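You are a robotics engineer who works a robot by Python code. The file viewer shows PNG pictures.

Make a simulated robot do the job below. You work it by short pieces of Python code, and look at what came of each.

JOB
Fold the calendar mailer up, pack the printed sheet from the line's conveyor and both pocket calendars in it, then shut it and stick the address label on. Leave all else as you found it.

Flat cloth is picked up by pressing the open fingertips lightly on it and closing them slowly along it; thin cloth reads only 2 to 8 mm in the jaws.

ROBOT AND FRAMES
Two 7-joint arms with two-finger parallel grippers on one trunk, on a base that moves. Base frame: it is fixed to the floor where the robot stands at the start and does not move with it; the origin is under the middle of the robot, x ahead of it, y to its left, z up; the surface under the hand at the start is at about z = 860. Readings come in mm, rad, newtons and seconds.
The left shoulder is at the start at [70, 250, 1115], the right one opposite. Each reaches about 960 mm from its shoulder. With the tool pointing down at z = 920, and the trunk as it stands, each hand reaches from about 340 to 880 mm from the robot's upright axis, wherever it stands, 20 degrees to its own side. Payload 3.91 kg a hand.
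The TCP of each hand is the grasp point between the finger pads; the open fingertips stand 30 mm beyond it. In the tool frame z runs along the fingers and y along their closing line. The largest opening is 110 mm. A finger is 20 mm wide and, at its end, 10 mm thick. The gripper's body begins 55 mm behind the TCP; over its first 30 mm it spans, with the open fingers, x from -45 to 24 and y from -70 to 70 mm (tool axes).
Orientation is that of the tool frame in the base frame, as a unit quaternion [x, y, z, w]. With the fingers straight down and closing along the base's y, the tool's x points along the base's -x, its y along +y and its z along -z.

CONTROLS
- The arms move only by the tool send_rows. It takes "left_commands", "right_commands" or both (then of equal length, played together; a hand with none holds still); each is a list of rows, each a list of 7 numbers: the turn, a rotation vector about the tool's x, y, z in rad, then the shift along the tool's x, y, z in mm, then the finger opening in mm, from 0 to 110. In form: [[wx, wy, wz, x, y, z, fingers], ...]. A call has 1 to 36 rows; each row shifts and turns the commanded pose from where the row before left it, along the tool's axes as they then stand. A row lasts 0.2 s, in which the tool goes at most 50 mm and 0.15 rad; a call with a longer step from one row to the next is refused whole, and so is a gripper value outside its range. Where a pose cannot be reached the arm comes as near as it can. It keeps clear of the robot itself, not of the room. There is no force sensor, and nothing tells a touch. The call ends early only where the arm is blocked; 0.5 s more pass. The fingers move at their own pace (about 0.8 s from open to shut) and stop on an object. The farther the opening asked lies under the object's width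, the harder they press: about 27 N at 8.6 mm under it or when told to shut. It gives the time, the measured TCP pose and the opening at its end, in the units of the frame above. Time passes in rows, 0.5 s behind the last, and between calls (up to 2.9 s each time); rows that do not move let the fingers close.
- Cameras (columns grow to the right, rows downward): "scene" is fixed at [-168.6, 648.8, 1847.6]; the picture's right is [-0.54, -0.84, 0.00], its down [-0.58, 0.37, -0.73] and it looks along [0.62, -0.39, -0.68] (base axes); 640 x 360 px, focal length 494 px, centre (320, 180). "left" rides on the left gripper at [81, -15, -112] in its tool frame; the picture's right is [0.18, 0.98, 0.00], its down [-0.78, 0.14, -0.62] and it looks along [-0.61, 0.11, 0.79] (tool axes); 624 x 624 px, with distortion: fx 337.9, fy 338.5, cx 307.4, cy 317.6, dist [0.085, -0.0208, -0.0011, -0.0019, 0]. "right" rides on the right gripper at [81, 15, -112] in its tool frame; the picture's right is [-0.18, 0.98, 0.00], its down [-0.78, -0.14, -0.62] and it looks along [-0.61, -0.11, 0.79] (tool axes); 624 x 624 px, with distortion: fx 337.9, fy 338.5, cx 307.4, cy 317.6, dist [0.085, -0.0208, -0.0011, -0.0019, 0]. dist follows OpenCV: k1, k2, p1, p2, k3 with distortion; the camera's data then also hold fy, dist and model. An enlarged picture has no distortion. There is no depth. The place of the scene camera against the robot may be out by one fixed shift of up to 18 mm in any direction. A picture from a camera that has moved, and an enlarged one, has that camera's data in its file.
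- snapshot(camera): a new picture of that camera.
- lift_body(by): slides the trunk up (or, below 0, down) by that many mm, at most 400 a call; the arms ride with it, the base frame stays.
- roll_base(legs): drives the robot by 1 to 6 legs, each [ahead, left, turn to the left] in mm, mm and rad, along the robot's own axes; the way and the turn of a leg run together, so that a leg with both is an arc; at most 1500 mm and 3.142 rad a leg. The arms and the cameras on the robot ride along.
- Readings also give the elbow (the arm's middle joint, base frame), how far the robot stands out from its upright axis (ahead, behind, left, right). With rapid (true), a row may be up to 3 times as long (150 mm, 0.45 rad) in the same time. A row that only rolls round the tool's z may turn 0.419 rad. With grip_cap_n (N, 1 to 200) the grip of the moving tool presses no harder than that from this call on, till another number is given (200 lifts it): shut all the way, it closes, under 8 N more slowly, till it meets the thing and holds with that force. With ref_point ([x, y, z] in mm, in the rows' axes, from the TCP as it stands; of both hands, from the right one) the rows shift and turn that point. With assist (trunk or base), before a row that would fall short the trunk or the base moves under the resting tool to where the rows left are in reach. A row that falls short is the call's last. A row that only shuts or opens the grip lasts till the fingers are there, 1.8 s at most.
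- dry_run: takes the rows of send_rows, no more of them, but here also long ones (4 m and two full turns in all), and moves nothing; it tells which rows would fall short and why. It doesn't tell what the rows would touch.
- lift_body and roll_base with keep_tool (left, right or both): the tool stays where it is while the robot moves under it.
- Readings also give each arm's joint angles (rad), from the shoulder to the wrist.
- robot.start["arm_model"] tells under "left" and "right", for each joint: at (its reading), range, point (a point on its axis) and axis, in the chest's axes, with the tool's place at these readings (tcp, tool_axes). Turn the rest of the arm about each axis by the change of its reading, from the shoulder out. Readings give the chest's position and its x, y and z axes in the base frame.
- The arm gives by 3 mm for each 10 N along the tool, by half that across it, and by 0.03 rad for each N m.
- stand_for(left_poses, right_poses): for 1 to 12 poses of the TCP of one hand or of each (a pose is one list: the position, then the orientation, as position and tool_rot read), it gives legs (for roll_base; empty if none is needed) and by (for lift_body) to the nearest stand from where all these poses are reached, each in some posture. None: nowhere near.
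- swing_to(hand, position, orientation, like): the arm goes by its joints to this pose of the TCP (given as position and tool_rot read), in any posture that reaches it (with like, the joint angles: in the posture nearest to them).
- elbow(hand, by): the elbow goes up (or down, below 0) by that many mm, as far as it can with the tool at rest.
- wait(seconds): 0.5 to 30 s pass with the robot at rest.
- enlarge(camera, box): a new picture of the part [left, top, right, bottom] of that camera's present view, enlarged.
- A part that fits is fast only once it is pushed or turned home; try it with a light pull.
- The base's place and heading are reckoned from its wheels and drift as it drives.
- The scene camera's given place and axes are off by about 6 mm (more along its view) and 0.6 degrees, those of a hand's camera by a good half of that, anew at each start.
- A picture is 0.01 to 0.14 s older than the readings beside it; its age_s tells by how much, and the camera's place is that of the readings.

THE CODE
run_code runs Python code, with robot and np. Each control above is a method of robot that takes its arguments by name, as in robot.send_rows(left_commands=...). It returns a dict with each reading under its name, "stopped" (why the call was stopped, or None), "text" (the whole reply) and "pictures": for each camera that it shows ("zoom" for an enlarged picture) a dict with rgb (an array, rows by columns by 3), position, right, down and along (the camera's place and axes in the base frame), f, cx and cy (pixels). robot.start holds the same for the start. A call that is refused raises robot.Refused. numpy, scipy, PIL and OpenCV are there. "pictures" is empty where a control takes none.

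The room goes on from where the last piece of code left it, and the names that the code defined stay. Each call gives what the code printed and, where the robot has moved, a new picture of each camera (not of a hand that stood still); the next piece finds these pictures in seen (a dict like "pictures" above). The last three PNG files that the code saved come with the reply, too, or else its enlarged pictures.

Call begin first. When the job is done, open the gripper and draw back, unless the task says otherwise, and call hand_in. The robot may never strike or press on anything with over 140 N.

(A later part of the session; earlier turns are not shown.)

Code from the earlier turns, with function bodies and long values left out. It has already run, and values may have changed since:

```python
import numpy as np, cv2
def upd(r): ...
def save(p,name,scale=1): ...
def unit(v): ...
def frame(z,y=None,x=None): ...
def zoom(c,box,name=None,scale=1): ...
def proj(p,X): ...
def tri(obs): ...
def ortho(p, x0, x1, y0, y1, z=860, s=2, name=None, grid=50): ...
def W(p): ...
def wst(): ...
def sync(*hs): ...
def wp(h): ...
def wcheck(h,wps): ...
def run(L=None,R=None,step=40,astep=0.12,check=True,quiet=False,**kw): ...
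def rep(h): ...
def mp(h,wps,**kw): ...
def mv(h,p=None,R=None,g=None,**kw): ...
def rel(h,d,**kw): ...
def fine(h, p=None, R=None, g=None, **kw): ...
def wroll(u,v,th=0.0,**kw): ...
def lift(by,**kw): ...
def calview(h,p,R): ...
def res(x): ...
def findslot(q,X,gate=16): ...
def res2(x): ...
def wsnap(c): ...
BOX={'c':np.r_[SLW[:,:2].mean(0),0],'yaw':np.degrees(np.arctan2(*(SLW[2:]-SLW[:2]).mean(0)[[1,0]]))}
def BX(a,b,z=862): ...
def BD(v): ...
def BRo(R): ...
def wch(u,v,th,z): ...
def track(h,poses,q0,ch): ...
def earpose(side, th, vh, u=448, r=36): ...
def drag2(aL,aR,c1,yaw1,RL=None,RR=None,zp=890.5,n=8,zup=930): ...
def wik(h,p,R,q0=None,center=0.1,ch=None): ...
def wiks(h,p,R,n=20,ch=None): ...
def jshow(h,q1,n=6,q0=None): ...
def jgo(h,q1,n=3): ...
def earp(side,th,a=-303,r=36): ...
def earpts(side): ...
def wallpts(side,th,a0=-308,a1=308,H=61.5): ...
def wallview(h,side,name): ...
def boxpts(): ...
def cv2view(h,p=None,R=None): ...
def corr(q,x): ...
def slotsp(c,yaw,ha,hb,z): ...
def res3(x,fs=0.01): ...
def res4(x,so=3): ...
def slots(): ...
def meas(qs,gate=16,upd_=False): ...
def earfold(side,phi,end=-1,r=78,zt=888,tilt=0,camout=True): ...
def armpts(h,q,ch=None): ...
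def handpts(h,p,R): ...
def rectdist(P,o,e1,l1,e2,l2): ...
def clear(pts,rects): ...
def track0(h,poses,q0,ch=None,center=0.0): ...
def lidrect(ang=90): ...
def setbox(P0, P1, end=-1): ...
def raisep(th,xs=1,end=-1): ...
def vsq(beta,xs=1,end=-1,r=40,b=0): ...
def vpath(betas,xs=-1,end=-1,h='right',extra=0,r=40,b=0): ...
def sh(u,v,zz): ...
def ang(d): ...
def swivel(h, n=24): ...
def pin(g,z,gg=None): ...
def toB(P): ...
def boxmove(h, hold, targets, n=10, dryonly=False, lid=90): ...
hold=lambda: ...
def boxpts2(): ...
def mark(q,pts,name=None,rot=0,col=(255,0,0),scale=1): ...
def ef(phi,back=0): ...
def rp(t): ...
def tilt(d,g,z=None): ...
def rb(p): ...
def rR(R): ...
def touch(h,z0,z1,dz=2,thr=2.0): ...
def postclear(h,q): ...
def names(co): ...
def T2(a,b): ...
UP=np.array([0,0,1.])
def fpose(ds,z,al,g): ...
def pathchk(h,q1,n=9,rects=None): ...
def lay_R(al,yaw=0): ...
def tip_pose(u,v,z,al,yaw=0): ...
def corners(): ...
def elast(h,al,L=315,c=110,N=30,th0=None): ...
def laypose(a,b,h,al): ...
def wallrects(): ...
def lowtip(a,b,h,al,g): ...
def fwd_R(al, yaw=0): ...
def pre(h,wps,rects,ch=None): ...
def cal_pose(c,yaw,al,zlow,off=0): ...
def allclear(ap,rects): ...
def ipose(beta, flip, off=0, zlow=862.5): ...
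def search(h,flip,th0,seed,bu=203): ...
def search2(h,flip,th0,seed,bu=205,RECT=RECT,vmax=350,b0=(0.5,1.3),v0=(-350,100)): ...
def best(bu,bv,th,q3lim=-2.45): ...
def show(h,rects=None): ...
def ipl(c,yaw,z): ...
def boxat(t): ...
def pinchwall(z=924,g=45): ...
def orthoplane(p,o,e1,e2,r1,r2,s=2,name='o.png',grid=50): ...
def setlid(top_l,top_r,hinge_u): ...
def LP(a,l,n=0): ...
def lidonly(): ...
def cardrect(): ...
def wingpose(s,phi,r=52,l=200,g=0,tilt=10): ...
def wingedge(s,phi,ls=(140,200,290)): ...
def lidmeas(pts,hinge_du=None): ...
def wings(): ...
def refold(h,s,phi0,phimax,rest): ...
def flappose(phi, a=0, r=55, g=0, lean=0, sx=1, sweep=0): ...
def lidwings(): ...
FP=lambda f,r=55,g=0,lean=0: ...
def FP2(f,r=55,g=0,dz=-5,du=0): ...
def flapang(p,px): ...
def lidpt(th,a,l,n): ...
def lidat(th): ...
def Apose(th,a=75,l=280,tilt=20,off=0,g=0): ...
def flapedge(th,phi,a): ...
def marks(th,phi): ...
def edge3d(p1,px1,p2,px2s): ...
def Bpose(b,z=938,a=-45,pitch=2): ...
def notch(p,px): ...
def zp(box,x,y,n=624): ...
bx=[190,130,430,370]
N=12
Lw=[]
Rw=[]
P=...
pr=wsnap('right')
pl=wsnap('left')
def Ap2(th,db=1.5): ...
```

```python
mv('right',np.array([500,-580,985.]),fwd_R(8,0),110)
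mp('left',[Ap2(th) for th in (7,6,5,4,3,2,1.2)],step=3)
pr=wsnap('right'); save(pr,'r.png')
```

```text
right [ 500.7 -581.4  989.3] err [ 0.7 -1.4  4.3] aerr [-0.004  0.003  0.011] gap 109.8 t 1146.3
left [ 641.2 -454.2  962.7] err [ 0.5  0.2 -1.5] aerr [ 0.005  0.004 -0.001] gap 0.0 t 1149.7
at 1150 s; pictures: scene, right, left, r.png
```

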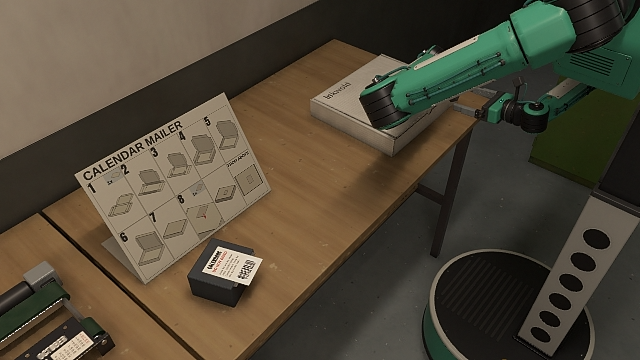

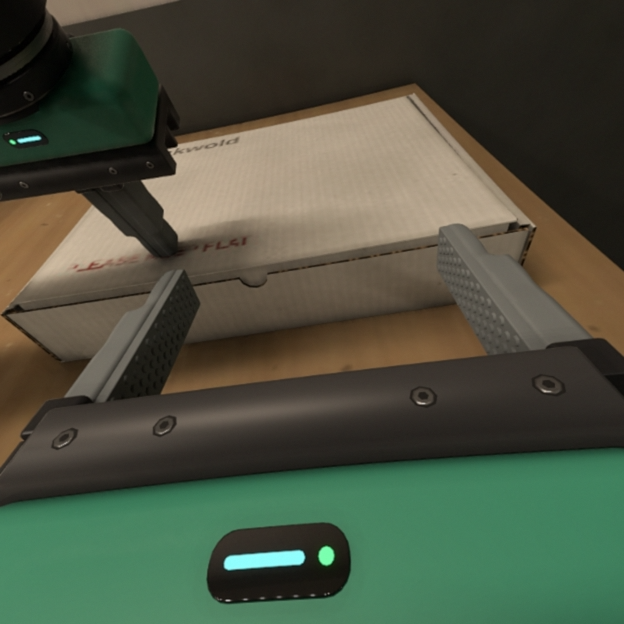

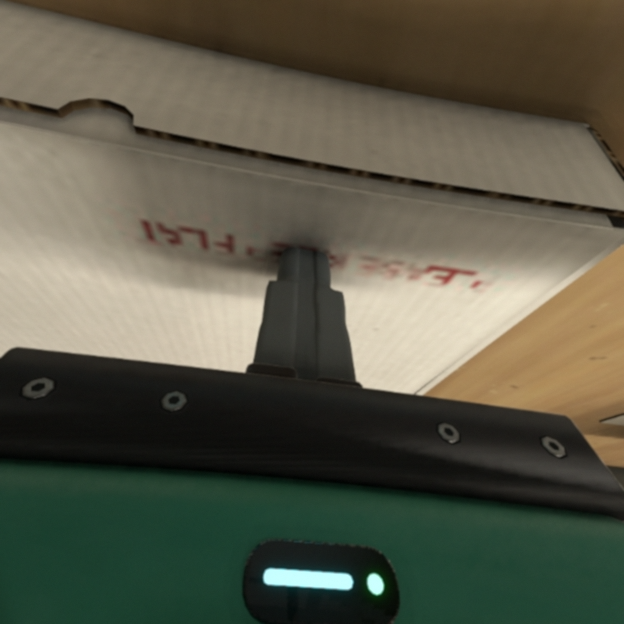

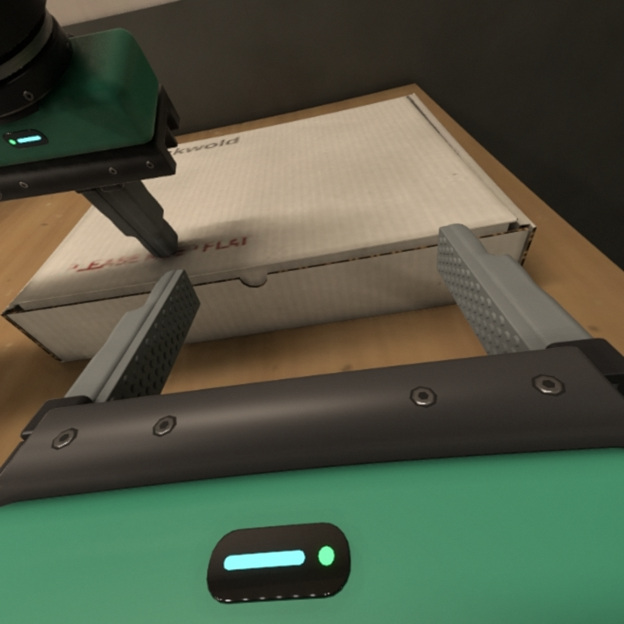

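```python
for th in (0.6,0.1,-0.4):
    P=Ap2(th); mv('left',P[0],P[1],0)
zoom('right',[400,150,560,310],'z1.png')
upd(robot.wait(seconds=3))
P=Ap2(-0.4); mv('left',P[0]+UP*12,P[1],0,step=3); mv('left',P[0]+UP*90,P[1],0,step=25)
zoom('right',[400,150,560,310],'z2.png')
pr=wsnap('right'); save(pr,'r.png')
```

```text
left [ 639.9 -453.5  961.8] err [-0.6  0.8  0.7] aerr [ 0.005  0.004 -0.001] gap 0.0 t 1151.7
left [ 638.9 -454.4  958.3] err [-1.6 -0.  -0.3] aerr [ 0.004  0.007 -0.002] gap 0.0 t 1152.4
left [ 638.6 -453.5  955.1] err [-1.8  0.8 -1. ] aerr [ 0.006  0.006 -0.001] gap 0.0 t 1152.9
left [ 639.6 -454.7  968. ] err [-0.8 -0.4 -0.1] aerr [ 0.006  0.006 -0.001] gap 0.0 t 1157.5
left [ 637.7 -456.8 1045.6] err [-2.7 -2.5 -0.5] aerr [ 0.006  0.006 -0.001] gap 0.0 t 1159.0
at 1159 s; pictures: scene, left, z1.png, z2.png, r.png
```

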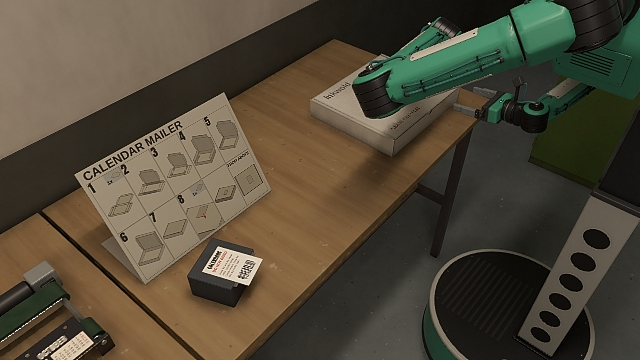

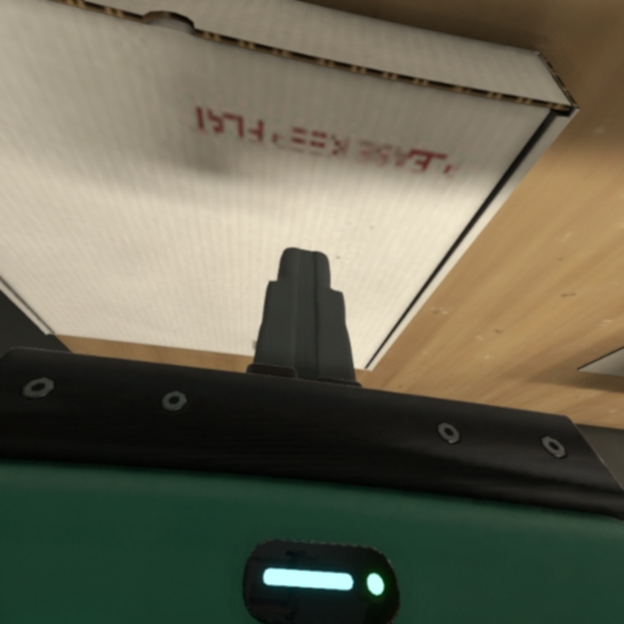

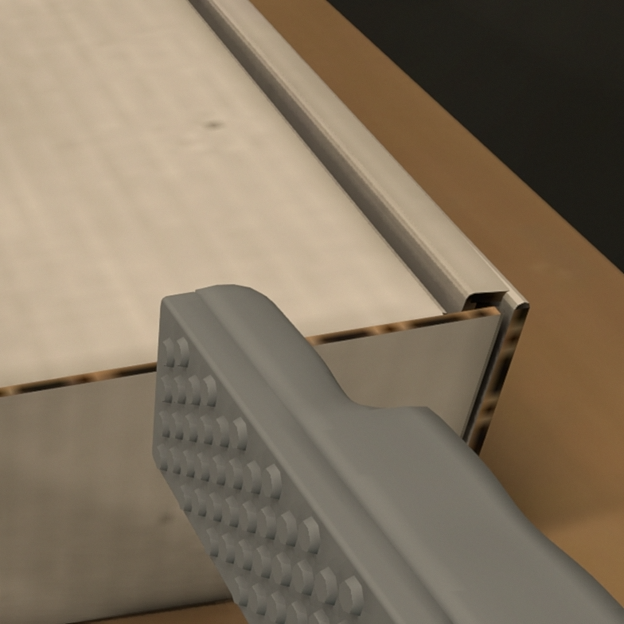

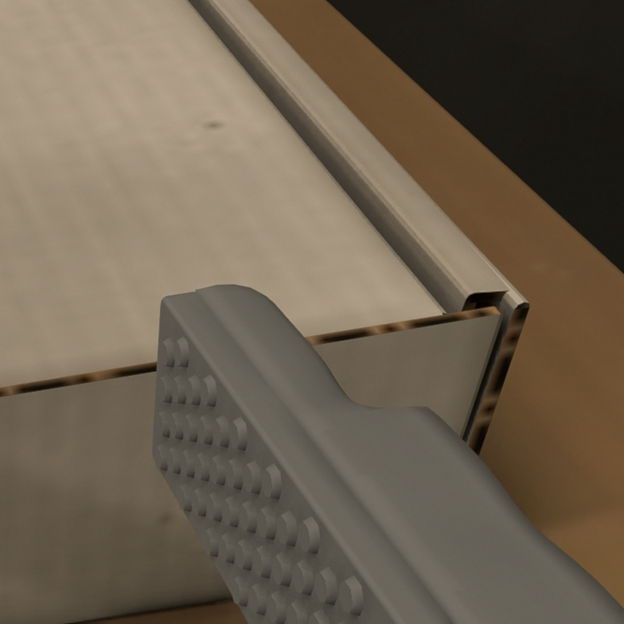

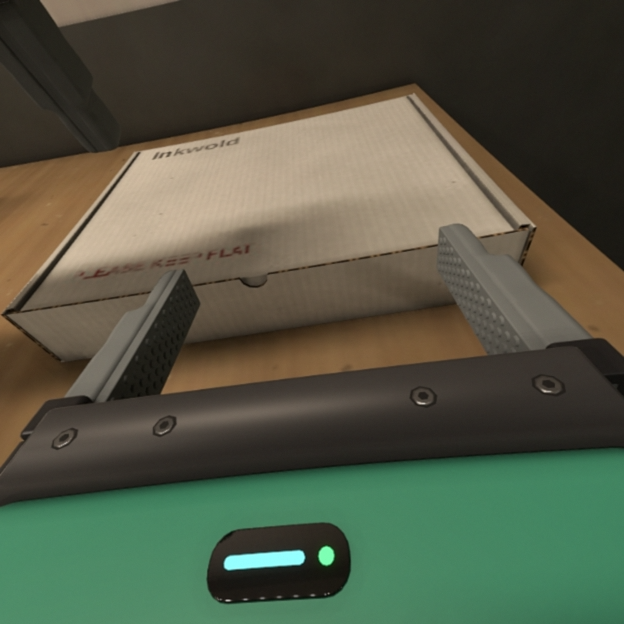

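```python
mv('right',np.array([520,-720,1060.]),fwd_R(25,0),110)
wps=[(np.array([660,-330,1130.]),frame([0.3,0,-0.95],x=[0,1,0]),110),(np.array([640,-230,1130.]),fwd_R(55,10),110)]
pre('left',wps,cardrect()); mp('left',wps)
wroll(60,-110,0.0); sync('left','right'); wst(); show('left',cardrect())
```

```text
right [ 521.7 -722.7 1062.4] err [ 1.7 -2.7  2.4] aerr [-0.     0.004  0.007] gap 109.8 t 1160.5
   [ 1.41  0.85 -1.8   2.11  0.99 -1.26 -0.19] 0.0 0.0 elb [ 487.    9. 1404.] (393, 'cam') low 1263
   [ 1.62  1.06 -2.19  2.28  0.52 -1.15 -1.39] 0.0 0.0 elb [ 421.   63. 1451.] (359, 'body') low 1238
left [ 641.2 -230.3 1128.9] err [ 1.2 -0.3 -1.1] aerr [-0.     0.004 -0.001] gap 110.1 t 1166.5
base W [  65.136 -107.892] 0.0
left [ 556.664  187.746 1129.   ] z [ 0.562  0.098 -0.822] y [ 0.17  -0.985 -0.001] gap 110.1 q [ 1.625  1.063 -2.18   2.292  0.531 -1.166 -1.391]
right [ 433.522 -302.729 1062.1  ] z [ 0.906 -0.    -0.424] y [-0.    -1.     0.001] gap 109.8 q [ 0.068  0.899 -1.208  2.349 -0.787 -1.306 -1.621]
base [  65.136 -107.892] 0.00012104136236484875 chest z 1448.3
left [ 1.62  1.06 -2.18  2.29  0.53 -1.17 -1.39] elb [ 342.  487. 1448.] (369, 'body') chest 1448
at 1170 s; pictures: scene, right, left
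```

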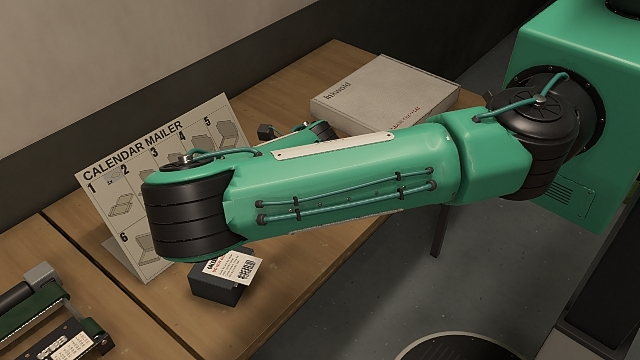

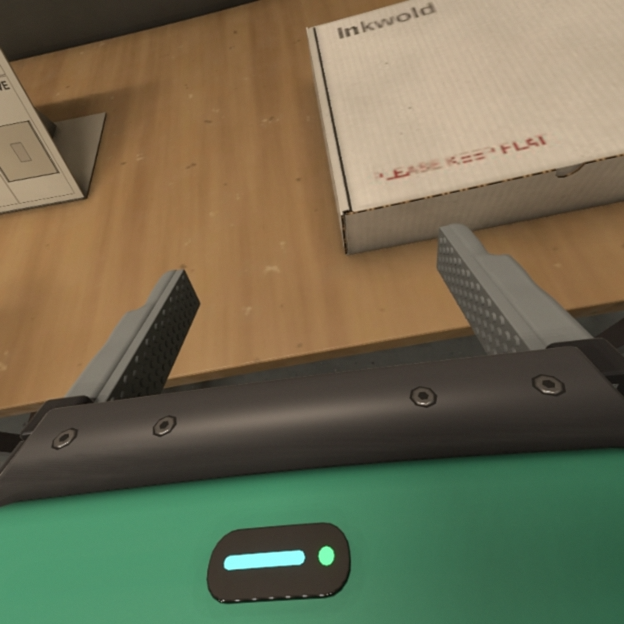

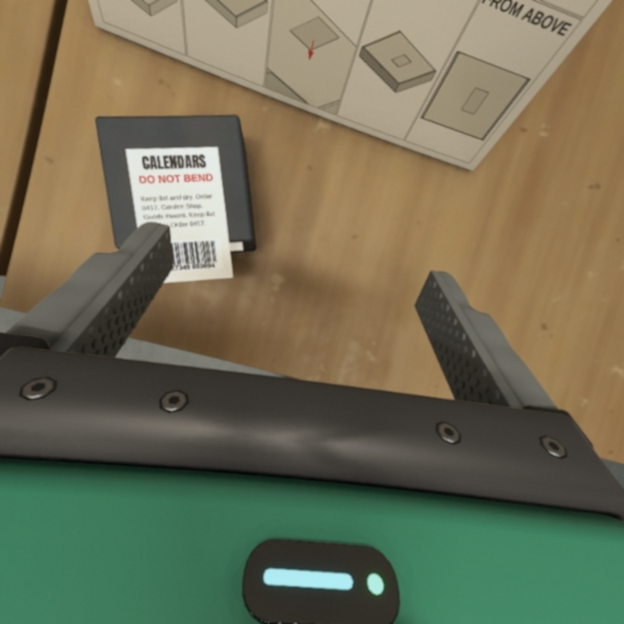

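```python
upd(robot.elbow(hand='left',by=-150)); sync('left')
wps=[(np.array([570,265,1040.]),fwd_R(50,25),110)]
pre('left',wps,cardrect()); mp('left',wps)
pa=wsnap('left'); save(pa,'a.png')
wps=[(np.array([560,-50,1020.]),fwd_R(15,45),110),(np.array([620,130,965.]),fwd_R(0,95),110)]
pre('right',wps,cardrect())
```

```text
[ 0.51  1.1  -1.12  2.07  0.22 -1.26 -1.56] 0.0 0.0 elb [ 235.  491. 1285.] (296, 'body') low 1137
left [ 570.9  266.6 1041. ] err [0.9 1.6 1. ] aerr [ 0.002 -0.003  0.002] gap 110.1 t 1173.0
   [ 0.5   0.48 -1.37  1.78 -0.66 -0.49 -1.79] 0.1 0.0 elb [ 311. -525. 1133.] (302, 'body') low 1021
   [ 0.69 -0.24 -0.99  0.41 -0.75  1.07 -2.16] 0.0 0.0 elb [ 383. -247. 1160.] (112, 'body') low 917
at 1173 s; pictures: scene, left, a.png
```

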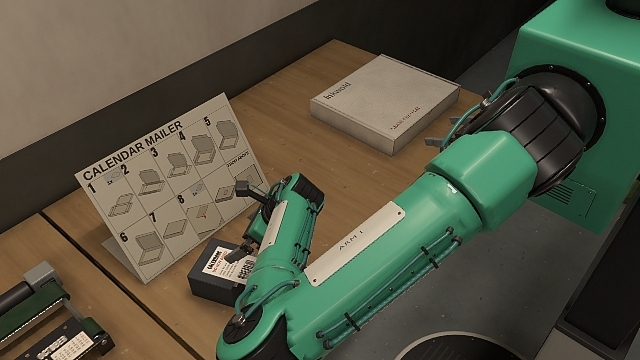

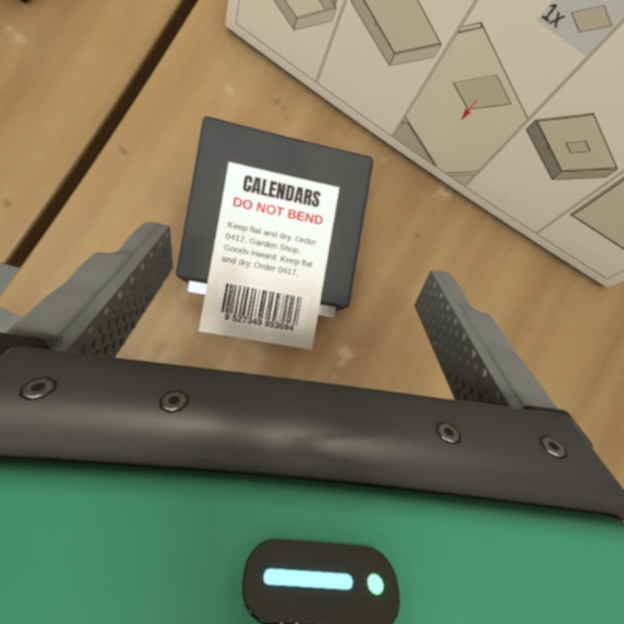

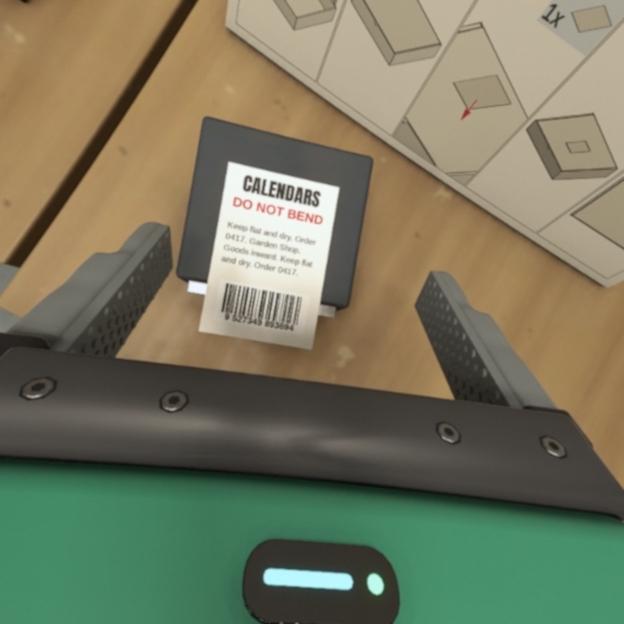

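```python
wps=[(np.array([560,190,975.]),fwd_R(12,48),110)]
pre('left',wps,cardrect()); mp('left',wps)
pb=wsnap('left')
x=np.ravel(proj(pb,np.array([625,280,935.]))); print(x)
zoom('left',[int(x[0]-90),int(x[1]-80),int(x[0]+90),int(x[1]+100)],'z.png')
```

```text
[ 0.4   0.61 -1.28  1.7  -0.67 -1.84 -1.18] 0.0 0.0 elb [ 267.  356. 1141.] (239, 'body') low 967
left [560.8 192.  974.3] err [ 0.8  2.  -0.7] aerr [ 0.007 -0.002  0.002] gap 110.1 t 1175.1
[285.373 223.221]
at 1175 s; pictures: scene, left, z.png
```

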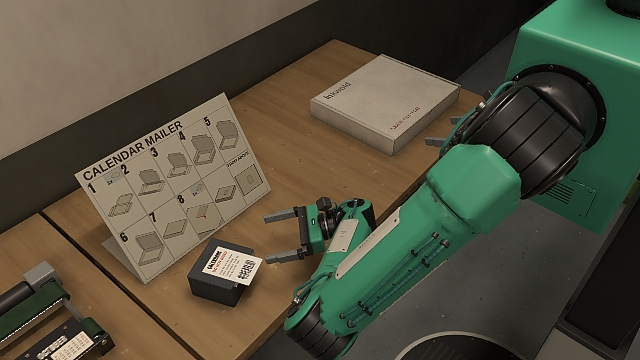

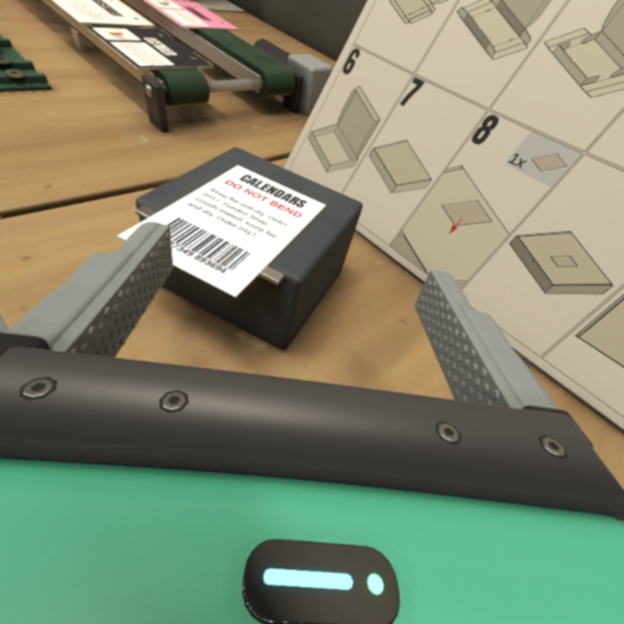

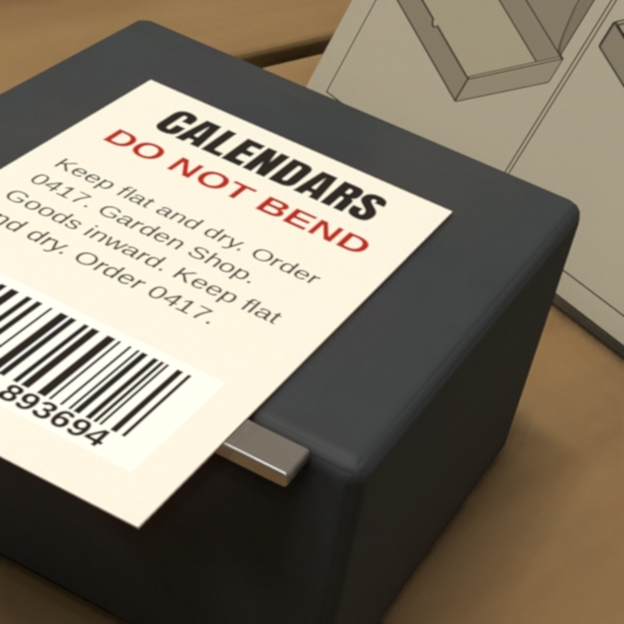

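```python
LB={}
for n,a,b in [('far L',(228,162),(238.5,166)),('far R',(339.5,186),(325.5,204)),('near R',(312,349),(235,295.5)),('near L',(199,331),(118,235)),('bar R',(334,316),(278,283)),('bar L',(187,291),(136,214)),('body far R',(373,157),(362,203)),('body near R',(349,307),(299,281))]:
    X,e=tri([(pa,)+a,(pb,)+b]); LB[n]=X; print(n,X.round(1),e)
c4=np.array([LB[k] for k in('far L','far R','near R','near L')]); Lc=c4.mean(0)
ld=unit((c4[0]+c4[1]-c4[2]-c4[3])); lw=unit(c4[0]+c4[3]-c4[1]-c4[2])
print('centre',Lc.round(1),'dir',ld.round(3),np.degrees(np.arctan2(ld[1],ld[0])).round(1),'len',np.linalg.norm(c4[0]+c4[1]-c4[2]-c4[3])/2,'wid',np.linalg.norm(c4[0]+c4[3]-c4[1]-c4[2])/2,lw.round(3))
E=(c4[2]+c4[3])/2
for k in('bar R','bar L','body near R','body far R'): print(k,round((LB[k]-E)@ld,1),round((LB[k]-E)@lw,1),LB[k][2].round(1))
```

```text
far L [638.  357.2 932. ] [0.1, 0.1]
far R [668.5 286.5 934.4] [0.8, 0.8]
near R [562.3 240.1 935.3] [0.6, 0.6]
near L [531.8 310.  934.6] [0.2, 0.2]
bar R [590.3 239.3 931.8] [0.8, 0.8]
bar L [549.5 332.3 929. ] [0.0, 0.0]
body far R [701.  278.1 931.8] [0.9, 0.9]
body near R [601.5 233.9 932.7] [0.8, 0.8]
centre [600.1 298.5 934.1] dir [ 0.915  0.403 -0.015] 23.8 len 116.10476573550169 wid 76.66726115227739 [-0.398  0.917 -0.02 ]
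bar R 25.3 -50.0 931.8
bar L 25.5 51.6 929.0
body near R 33.4 -59.4 932.7
body far R 142.2 -58.5 931.8
at 1175 s; pictures: none, as the robot has not moved
```

```python
LY=23.8; ldh=np.array([np.cos(np.radians(LY)),np.sin(np.radians(LY)),0]); E[2]=934.8
def labpose(s,dz=0,g=30,pitch=1):
    R=lay_R(pitch,LY); return (E+ldh*s+UP*dz-30*R.as_matrix()[:,2],R,g)
TABLE=[(np.array([490.,-830,860]),np.array([1.,0,0]),700,np.array([0,1.,0]),1260)]
lift(-100); sync('left','right')
wps=[(np.array([500,220,1000.]),frame(fwd_R(10,35).as_matrix()[:,2],x=[-0.4,0.6,0.7]),40),labpose(-45,25),labpose(-20)]
pre('left',wps+[labpose(19)],TABLE) if False else None
print(wp('left').round(0),wp('right').round(0))
```

```text
chest z 1349.3
[563. 194. 888.] [ 432. -305.  963.]
at 1177 s; pictures: scene, right, left
```

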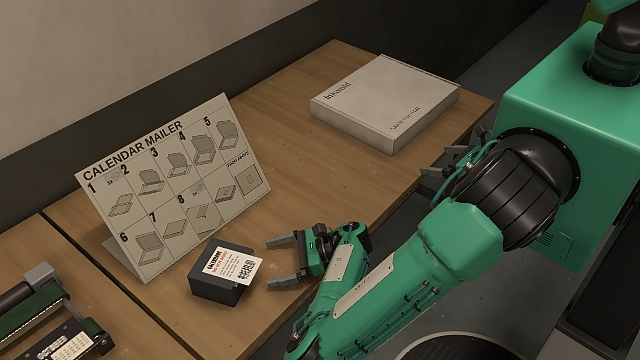

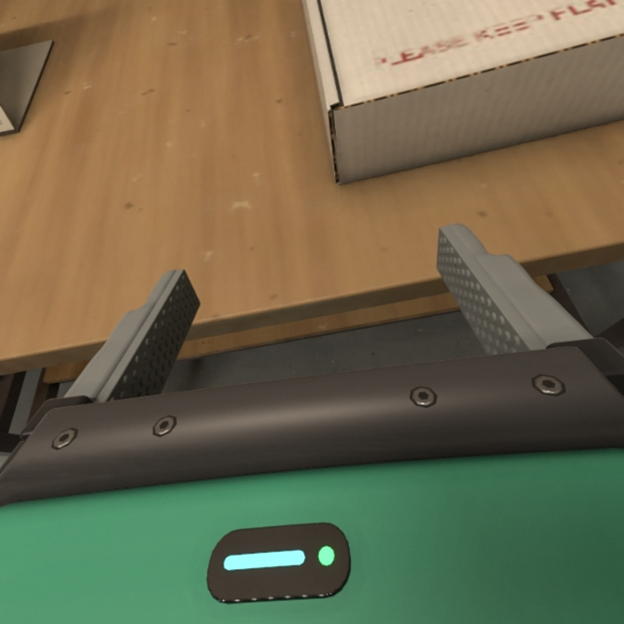

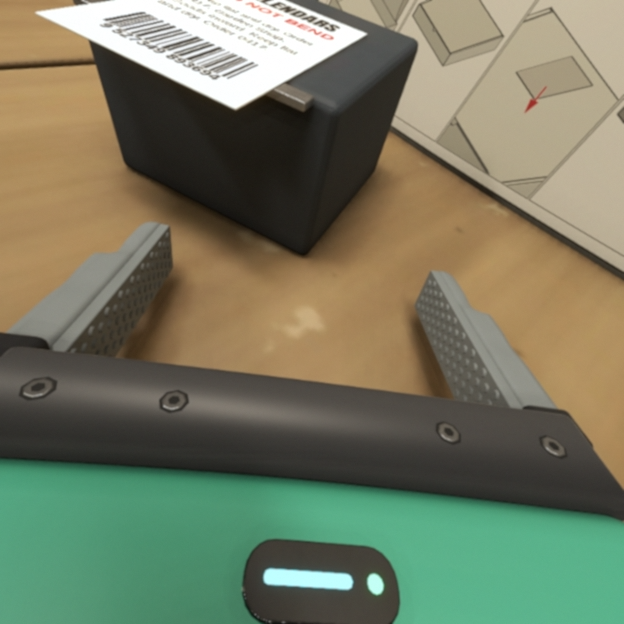

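```python
lift(70); sync('left','right'); wst()
pc=wsnap('left')
mark(pc,[LB[k] for k in('far L','far R','near R','near L','bar R')],'m.png')
```

```text
chest z 1418.1
left [560.921 192.152 943.4  ] z [ 0.651  0.73  -0.206] y [ 0.747 -0.665 -0.   ] gap 110.1 q [ 0.405  0.621 -1.292  1.71  -0.665 -1.861 -1.182]
right [ 434.231 -304.114 1030.9  ] z [ 0.905 -0.002 -0.425] y [-0.002 -1.    -0.001] gap 109.8 q [ 0.068  0.899 -1.204  2.351 -0.784 -1.306 -1.625]
base [  65.2   -108.018] 0.00012104136236484875 chest z 1418.1
at 1178 s; pictures: scene, right, left, m.png
```

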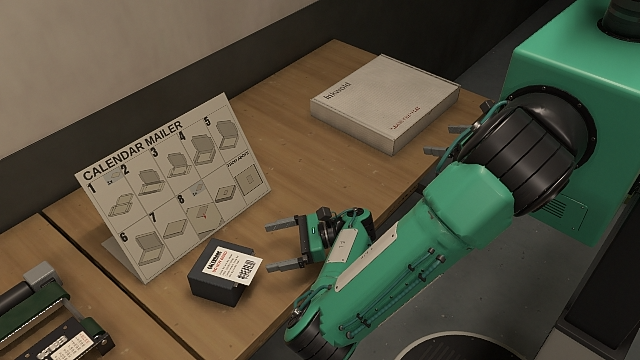

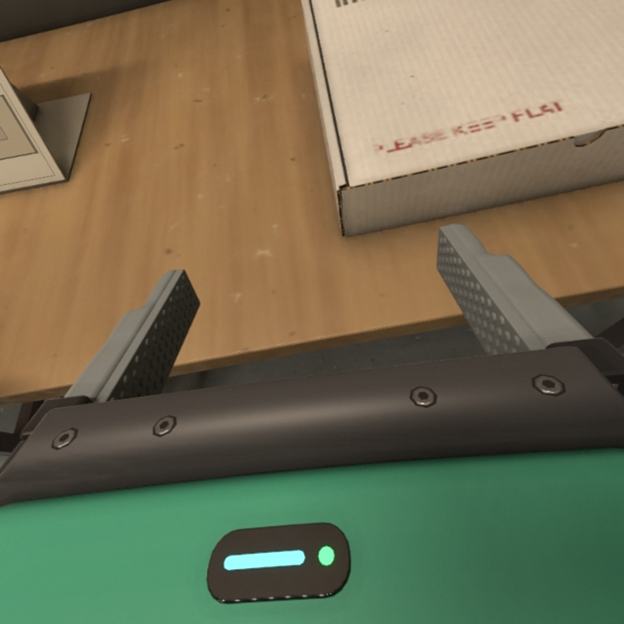

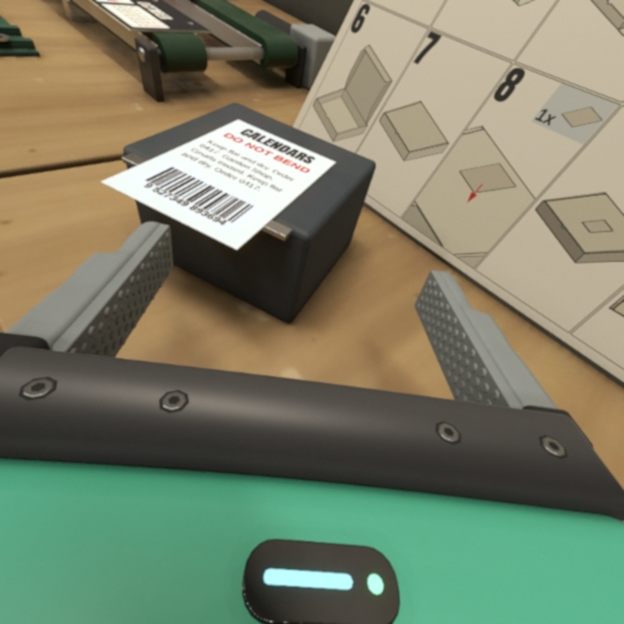

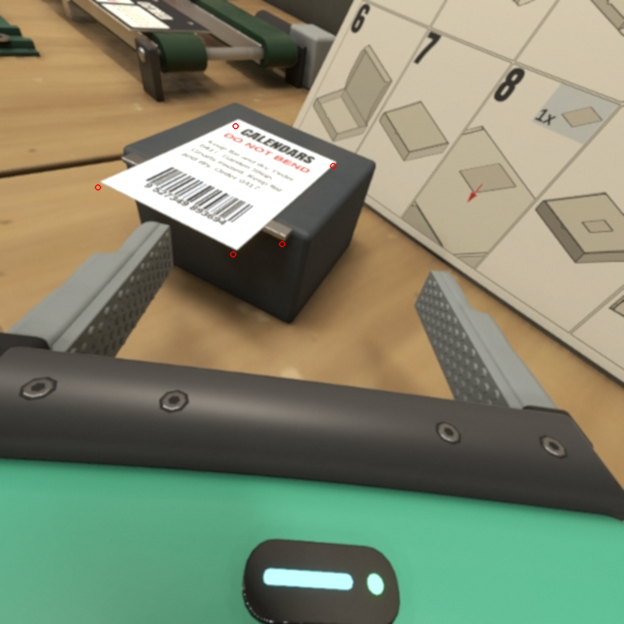

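```python
DISP=[(LB['body near R']*[1,1,0]+UP*932,ldh,110,np.array([-ldh[1],ldh[0],0]),120)]
wps=[(np.array([510,180,1010.]),fwd_R(15,40),50),(np.array([490,230,1010.]),frame(fwd_R(12,30).as_matrix()[:,2],x=[-0.35,0.6,0.7]),40),labpose(-50,40,30,6),labpose(-22,0,30,2)]
pre('left',wps+[labpose(19)],DISP)
for P in [labpose(-22,0,30,2),labpose(19,0,30,2),labpose(19,0,0,4)]: print(clear(handpts('left',P[0],P[1]),TABLE))
```

```text
[ 0.39  0.76 -1.33  2.04 -0.67 -1.89 -1.29] 0.1 0.0 elb [ 250.  403. 1140.] (176, 'body') low 1011
   [ 0.2   0.94 -1.22  2.1  -0.83 -1.63 -0.45] 0.0 0.0 elb [ 188.  455. 1176.] (171, 'body') low 1002
   [ 0.05  0.95 -1.16  1.98 -1.06 -1.5   0.44] 0.0 0.0 elb [ 152.  457. 1173.] (172, 'body') low 950
   [ 0.09  0.87 -1.16  1.78 -1.14 -1.45  0.55] 0.0 0.0 elb [ 162.  437. 1150.] (141, 'body') low 895
   [ 0.14  0.86 -1.14  1.71 -1.12 -1.39  0.57] 0.0 0.0 elb [ 178.  435. 1150.] (100, 'body') low 891
(32, 'body')
(7, 'body')
(11, 'body')
at 1178 s; pictures: none, as the robot has not moved
```

```python
mp('left',wps,step=30); P=labpose(-22,0,30,1); fine('left',P[0],P[1],30)
pd_=wsnap('left')
mark(pd_,[LB[k] for k in('far L','far R','near R','near L','bar L')]+[E],'m.png')
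zoom('left',[220,100,400,280],'z.png')
```

```text
left [498.4 257.2 938.7] err [-1.1  3.1  2.9] aerr [-0.003  0.    -0.003] gap 30.2 t 1182.5
left [500.5 254.3 935.1] err [ 1.   0.2 -0.2] aerr [0.003 0.007 0.004] gap 30.2 t 1183.4
at 1183 s; pictures: scene, left, m.png, z.png
```

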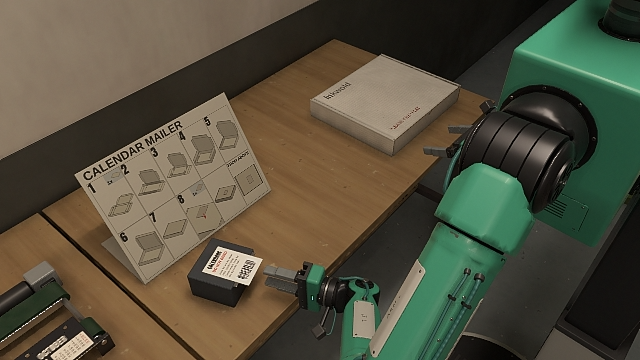

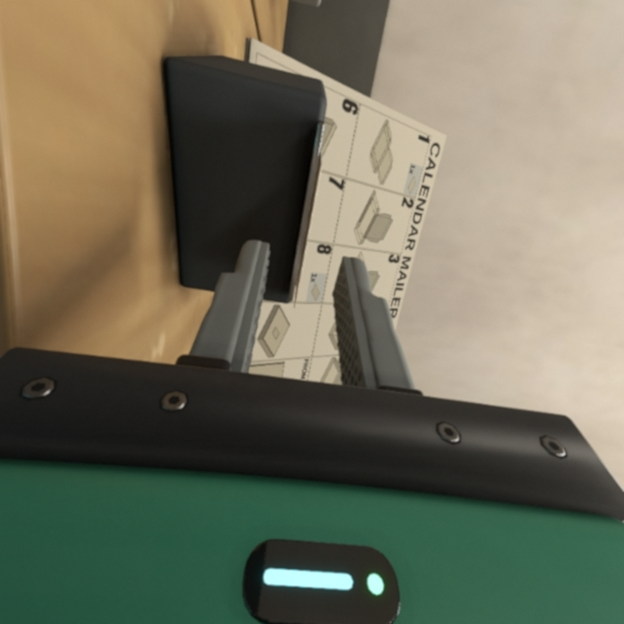

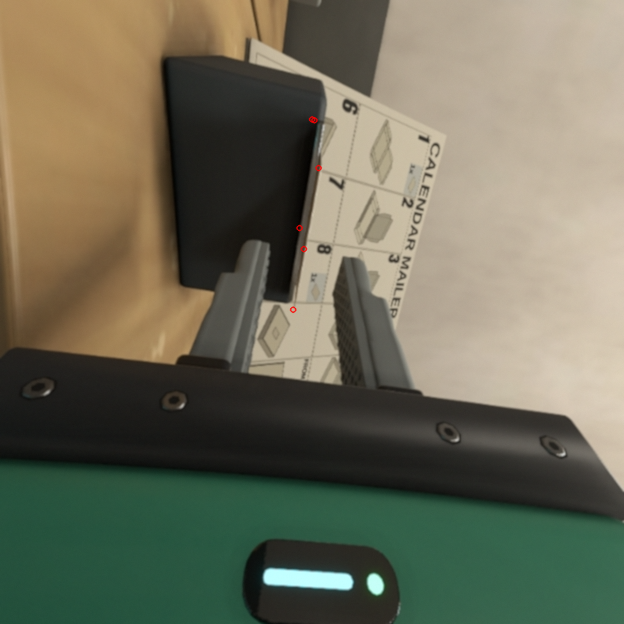

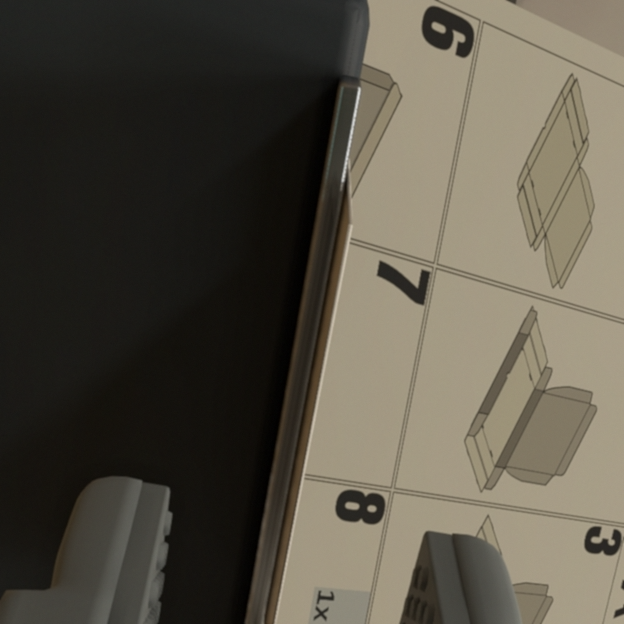

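```python
E[2]=935.5
P=labpose(10,0,24,0.7); mv('left',P[0],P[1],24,step=8)
P=labpose(21,0,20,0.7); fine('left',P[0],P[1],20)
zoom('left',[220,170,400,350],'z0.png')
mv('left',g=8); mv('left',g=0)
zoom('left',[220,170,400,350],'z.png')
```

```text
left [528.7 266.8 935.4] err [-0.  -0.3 -0.5] aerr [0.005 0.004 0.004] gap 24.4 t 1184.7
left [539.5 270.5 934.7] err [ 0.8 -1.  -1.2] aerr [-0.002  0.    -0.003] gap 20.5 t 1186.0
left [539.1 270.8 934.6] err [ 0.3 -0.6 -1.3] aerr [ 0.006 -0.004 -0.005] gap 8.9 t 1186.6
left [539.1 270.5 935. ] err [ 0.3 -0.9 -0.9] aerr [-0.    -0.01  -0.005] gap 0.0 t 1187.2
at 1187 s; pictures: scene, left, z0.png, z.png
```

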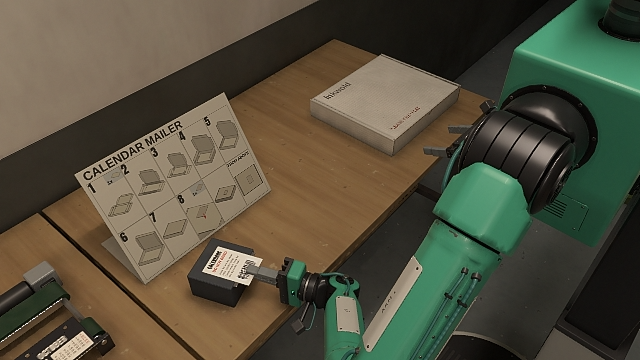

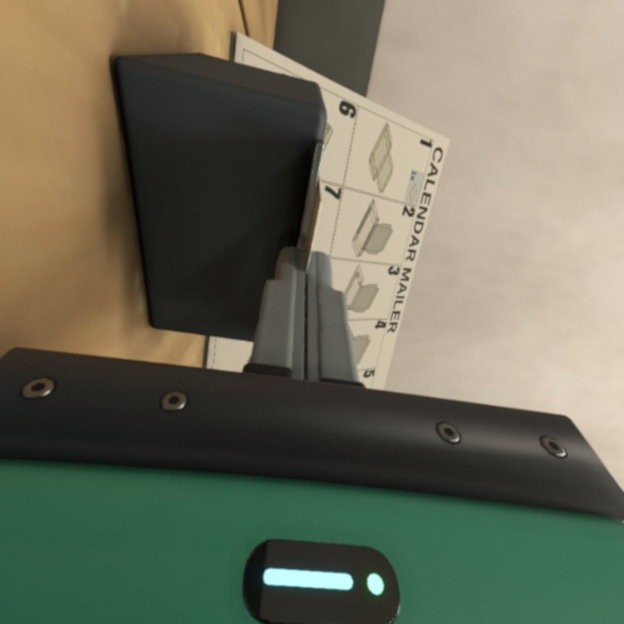

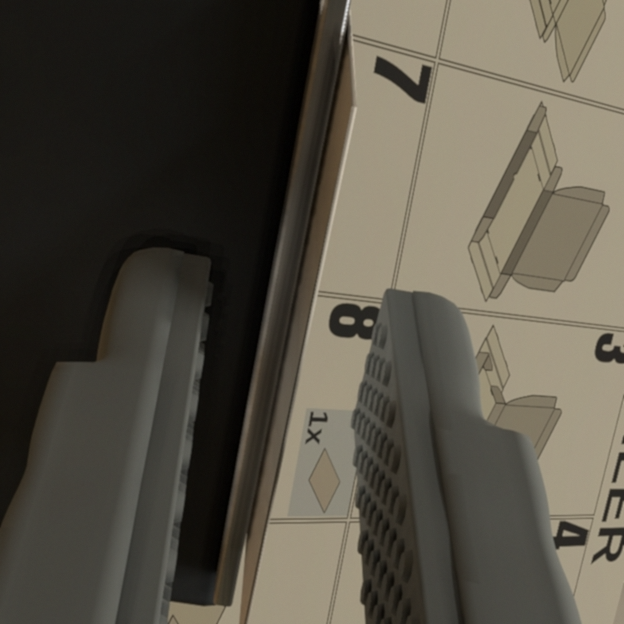

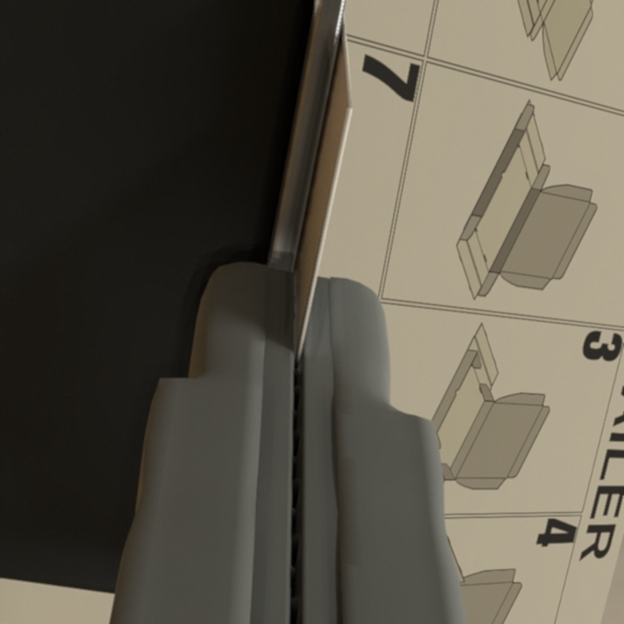

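```python
disp0=zoom('scene',[170,220,310,320],'z0.png')
mp('left',[labpose(15,2,0,0.7),labpose(5,7,0,0.7),labpose(-10,16,0,0.7)],step=3)
zoom('scene',[170,220,310,320],'z.png')
```

```text
left [510.6 258.2 951.2] err [ 0.2 -0.8 -0.7] aerr [-0.    -0.01  -0.005] gap 0.0 t 1190.2
at 1190 s; pictures: scene, left, z0.png, z.png
```

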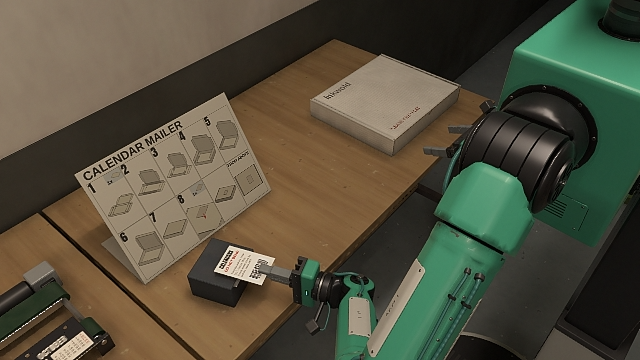

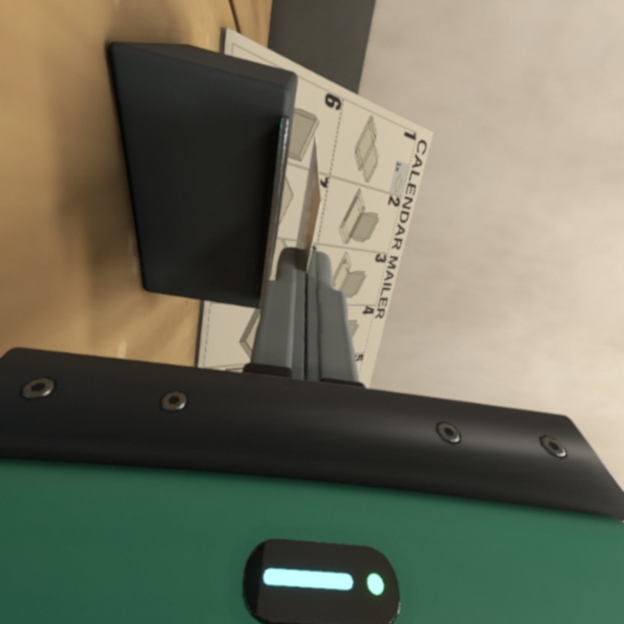

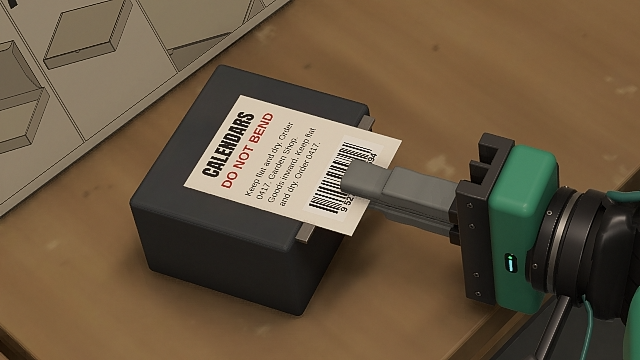

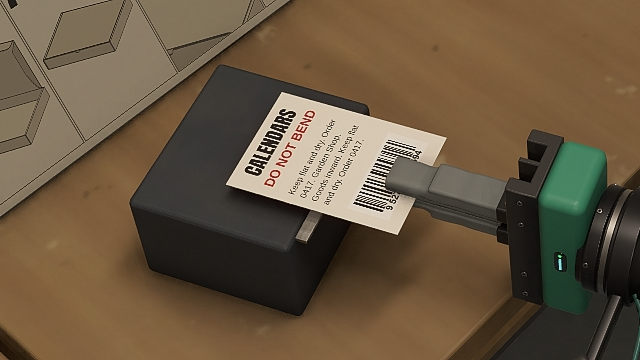

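```python
wps=[labpose(-20,70,0,1),(np.array([540,170,1080.]),lay_R(1,0),0)]
pre('left',wps,DISP+cardrect()); mp('left',wps,step=25)
mv('right',np.array([500,-330,1130.]),fwd_R(30,0),110)
wroll(130,-480,0.0); sync('left','right'); wst()
wps=[(np.array([720,-540,1190.]),fwd_R(62,0),110)]
pre('right',wps,TABLE); mp('right',wps)
pr=wsnap('right'); ortho(pr,570,970,-760,-300,z=925,s=2.2,name='o.png')
```

```text
[-0.07  0.91 -0.91  1.98 -1.15 -1.38  0.38] 0.0 0.0 elb [ 125.  449. 1160.] (139, 'body') low 961
   [ 0.08  1.   -0.97  2.15 -1.1  -1.05  0.27] 0.0 0.0 elb [ 160.  470. 1189.] (154, 'body') low 1035
left [ 540.1  169.3 1079.9] err [ 0.1 -0.7 -0.1] aerr [ 0.    -0.003  0.001] gap 0.0 t 1192.8
right [ 499.7 -330.4 1130.5] err [-0.3 -0.4  0.5] aerr [-0.001  0.    -0.002] gap 109.8 t 1194.2
base W [ 123.309 -481.148] -0.014
left [ 604.857 -209.296 1079.4  ] z [ 1.    -0.007 -0.017] y [ 0.017 -0.002  1.   ] gap 0.0 q [ 0.08   1.002 -0.983  2.157 -1.117 -1.065  0.281]
right [ 561.016 -708.001 1129.8  ] z [ 0.864 -0.009 -0.503] y [-0.011 -1.    -0.   ] gap 109.8 q [ 0.305  0.983 -1.019  2.508 -0.262 -1.381 -1.826]
base [ 123.309 -481.148] -0.013878958637635164 chest z 1418.3
   [ 0.87  0.29 -0.9   1.89  0.5  -1.88 -2.15] 0.0 0.0 elb [ 496. -835. 1178.] (248, 'upper') low 1108
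right [ 719.7 -539.8 1189.8] err [-0.3  0.2 -0.2] aerr [-0.003 -0.006  0.002] gap 109.8 t 1199.4
at 1199 s; pictures: scene, right, left, o.png
```

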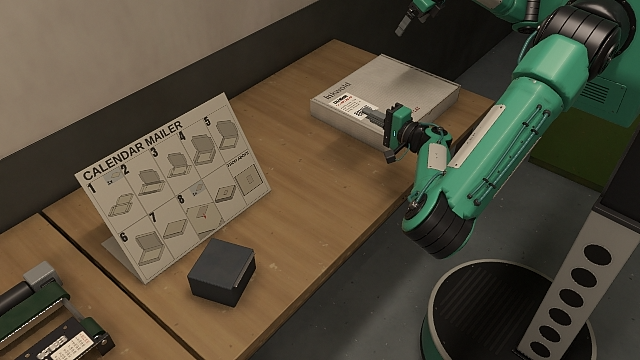

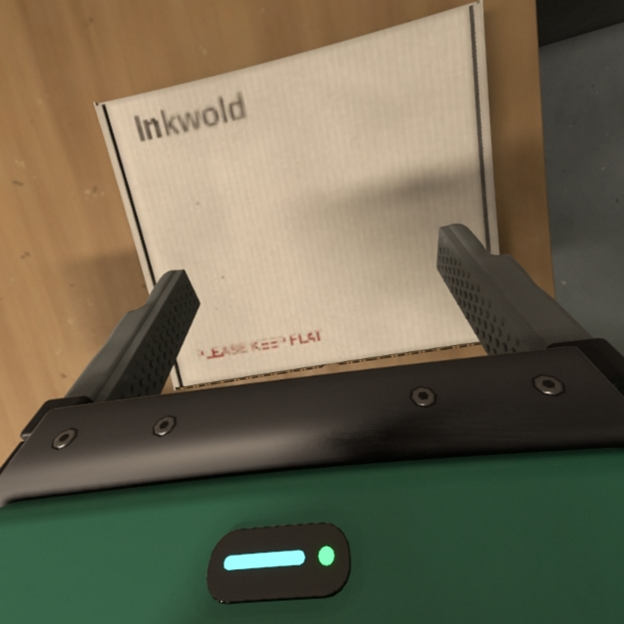

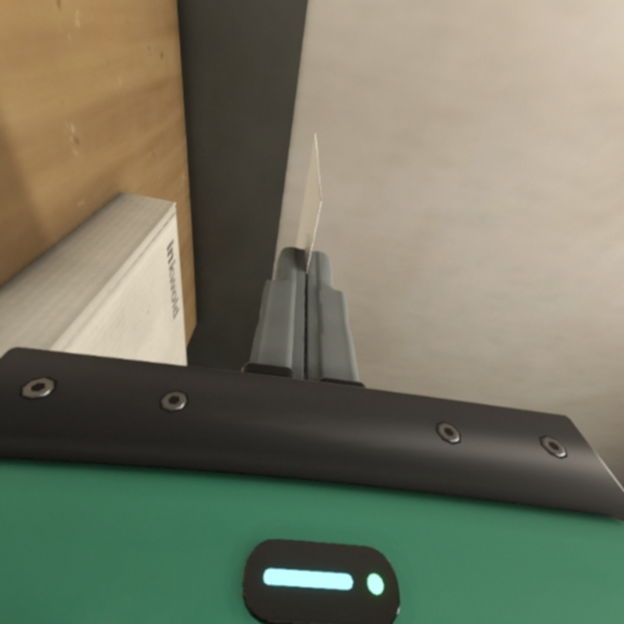

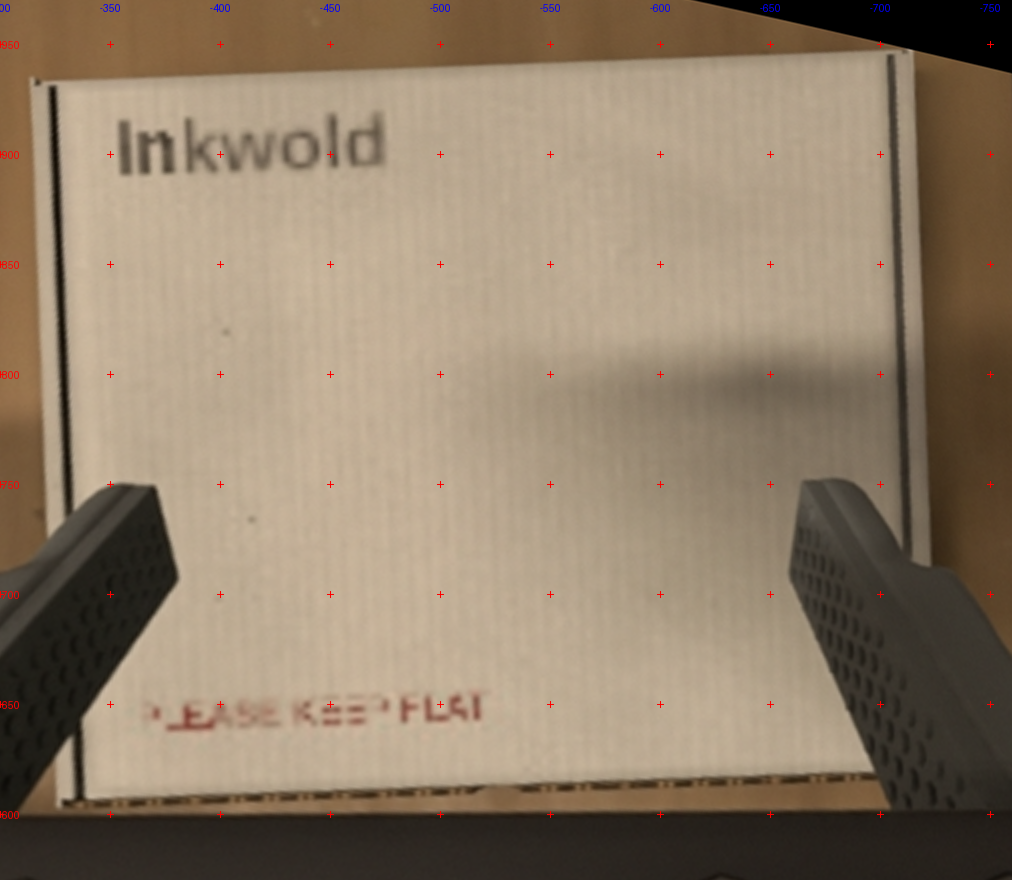

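```python
BOX['c']=np.array([776.,-520,0]); BOX['yaw']=92.1; YB=2.1
fB=BD([0,-1,0])
PL=(BX(0,0,1030)-fB*70,lay_R(0,YB),0)
wps=[(np.array([640,-380,1050.]),lay_R(0,YB),0),PL]
pre('left',wps,wallrects()); mp('left',wps,step=25); fine('left',*PL)
pr=wsnap('right'); pl=wsnap('left')
zl=wp('left')[2]; ortho(pr,670,870,-620,-420,z=zl,s=4,name='o.png',grid=20)
zoom('left',[230,110,400,280],'z.png')
```

```text
[ 0.2   0.49 -1.09  1.93 -1.16 -1.16 -0.01] 0.2 0.0 elb [ 282.  -57. 1066.] (63, 'body') low 996
   [ 0.36  0.12 -1.13  1.53 -1.19 -1.15 -0.01] 0.0 0.0 elb [ 345. -201. 1046.] (35, 'body') low 976
left [ 706.6 -521.7 1029.8] err [ 0.6  0.9 -0.2] aerr [-0.004  0.001  0.003] gap 0.0 t 1202.9
left [ 706.3 -521.5 1029.9] err [ 0.2  1.1 -0.1] aerr [-0.004  0.001  0.003] gap 0.0 t 1203.3
at 1203 s; pictures: scene, left, o.png, z.png
```

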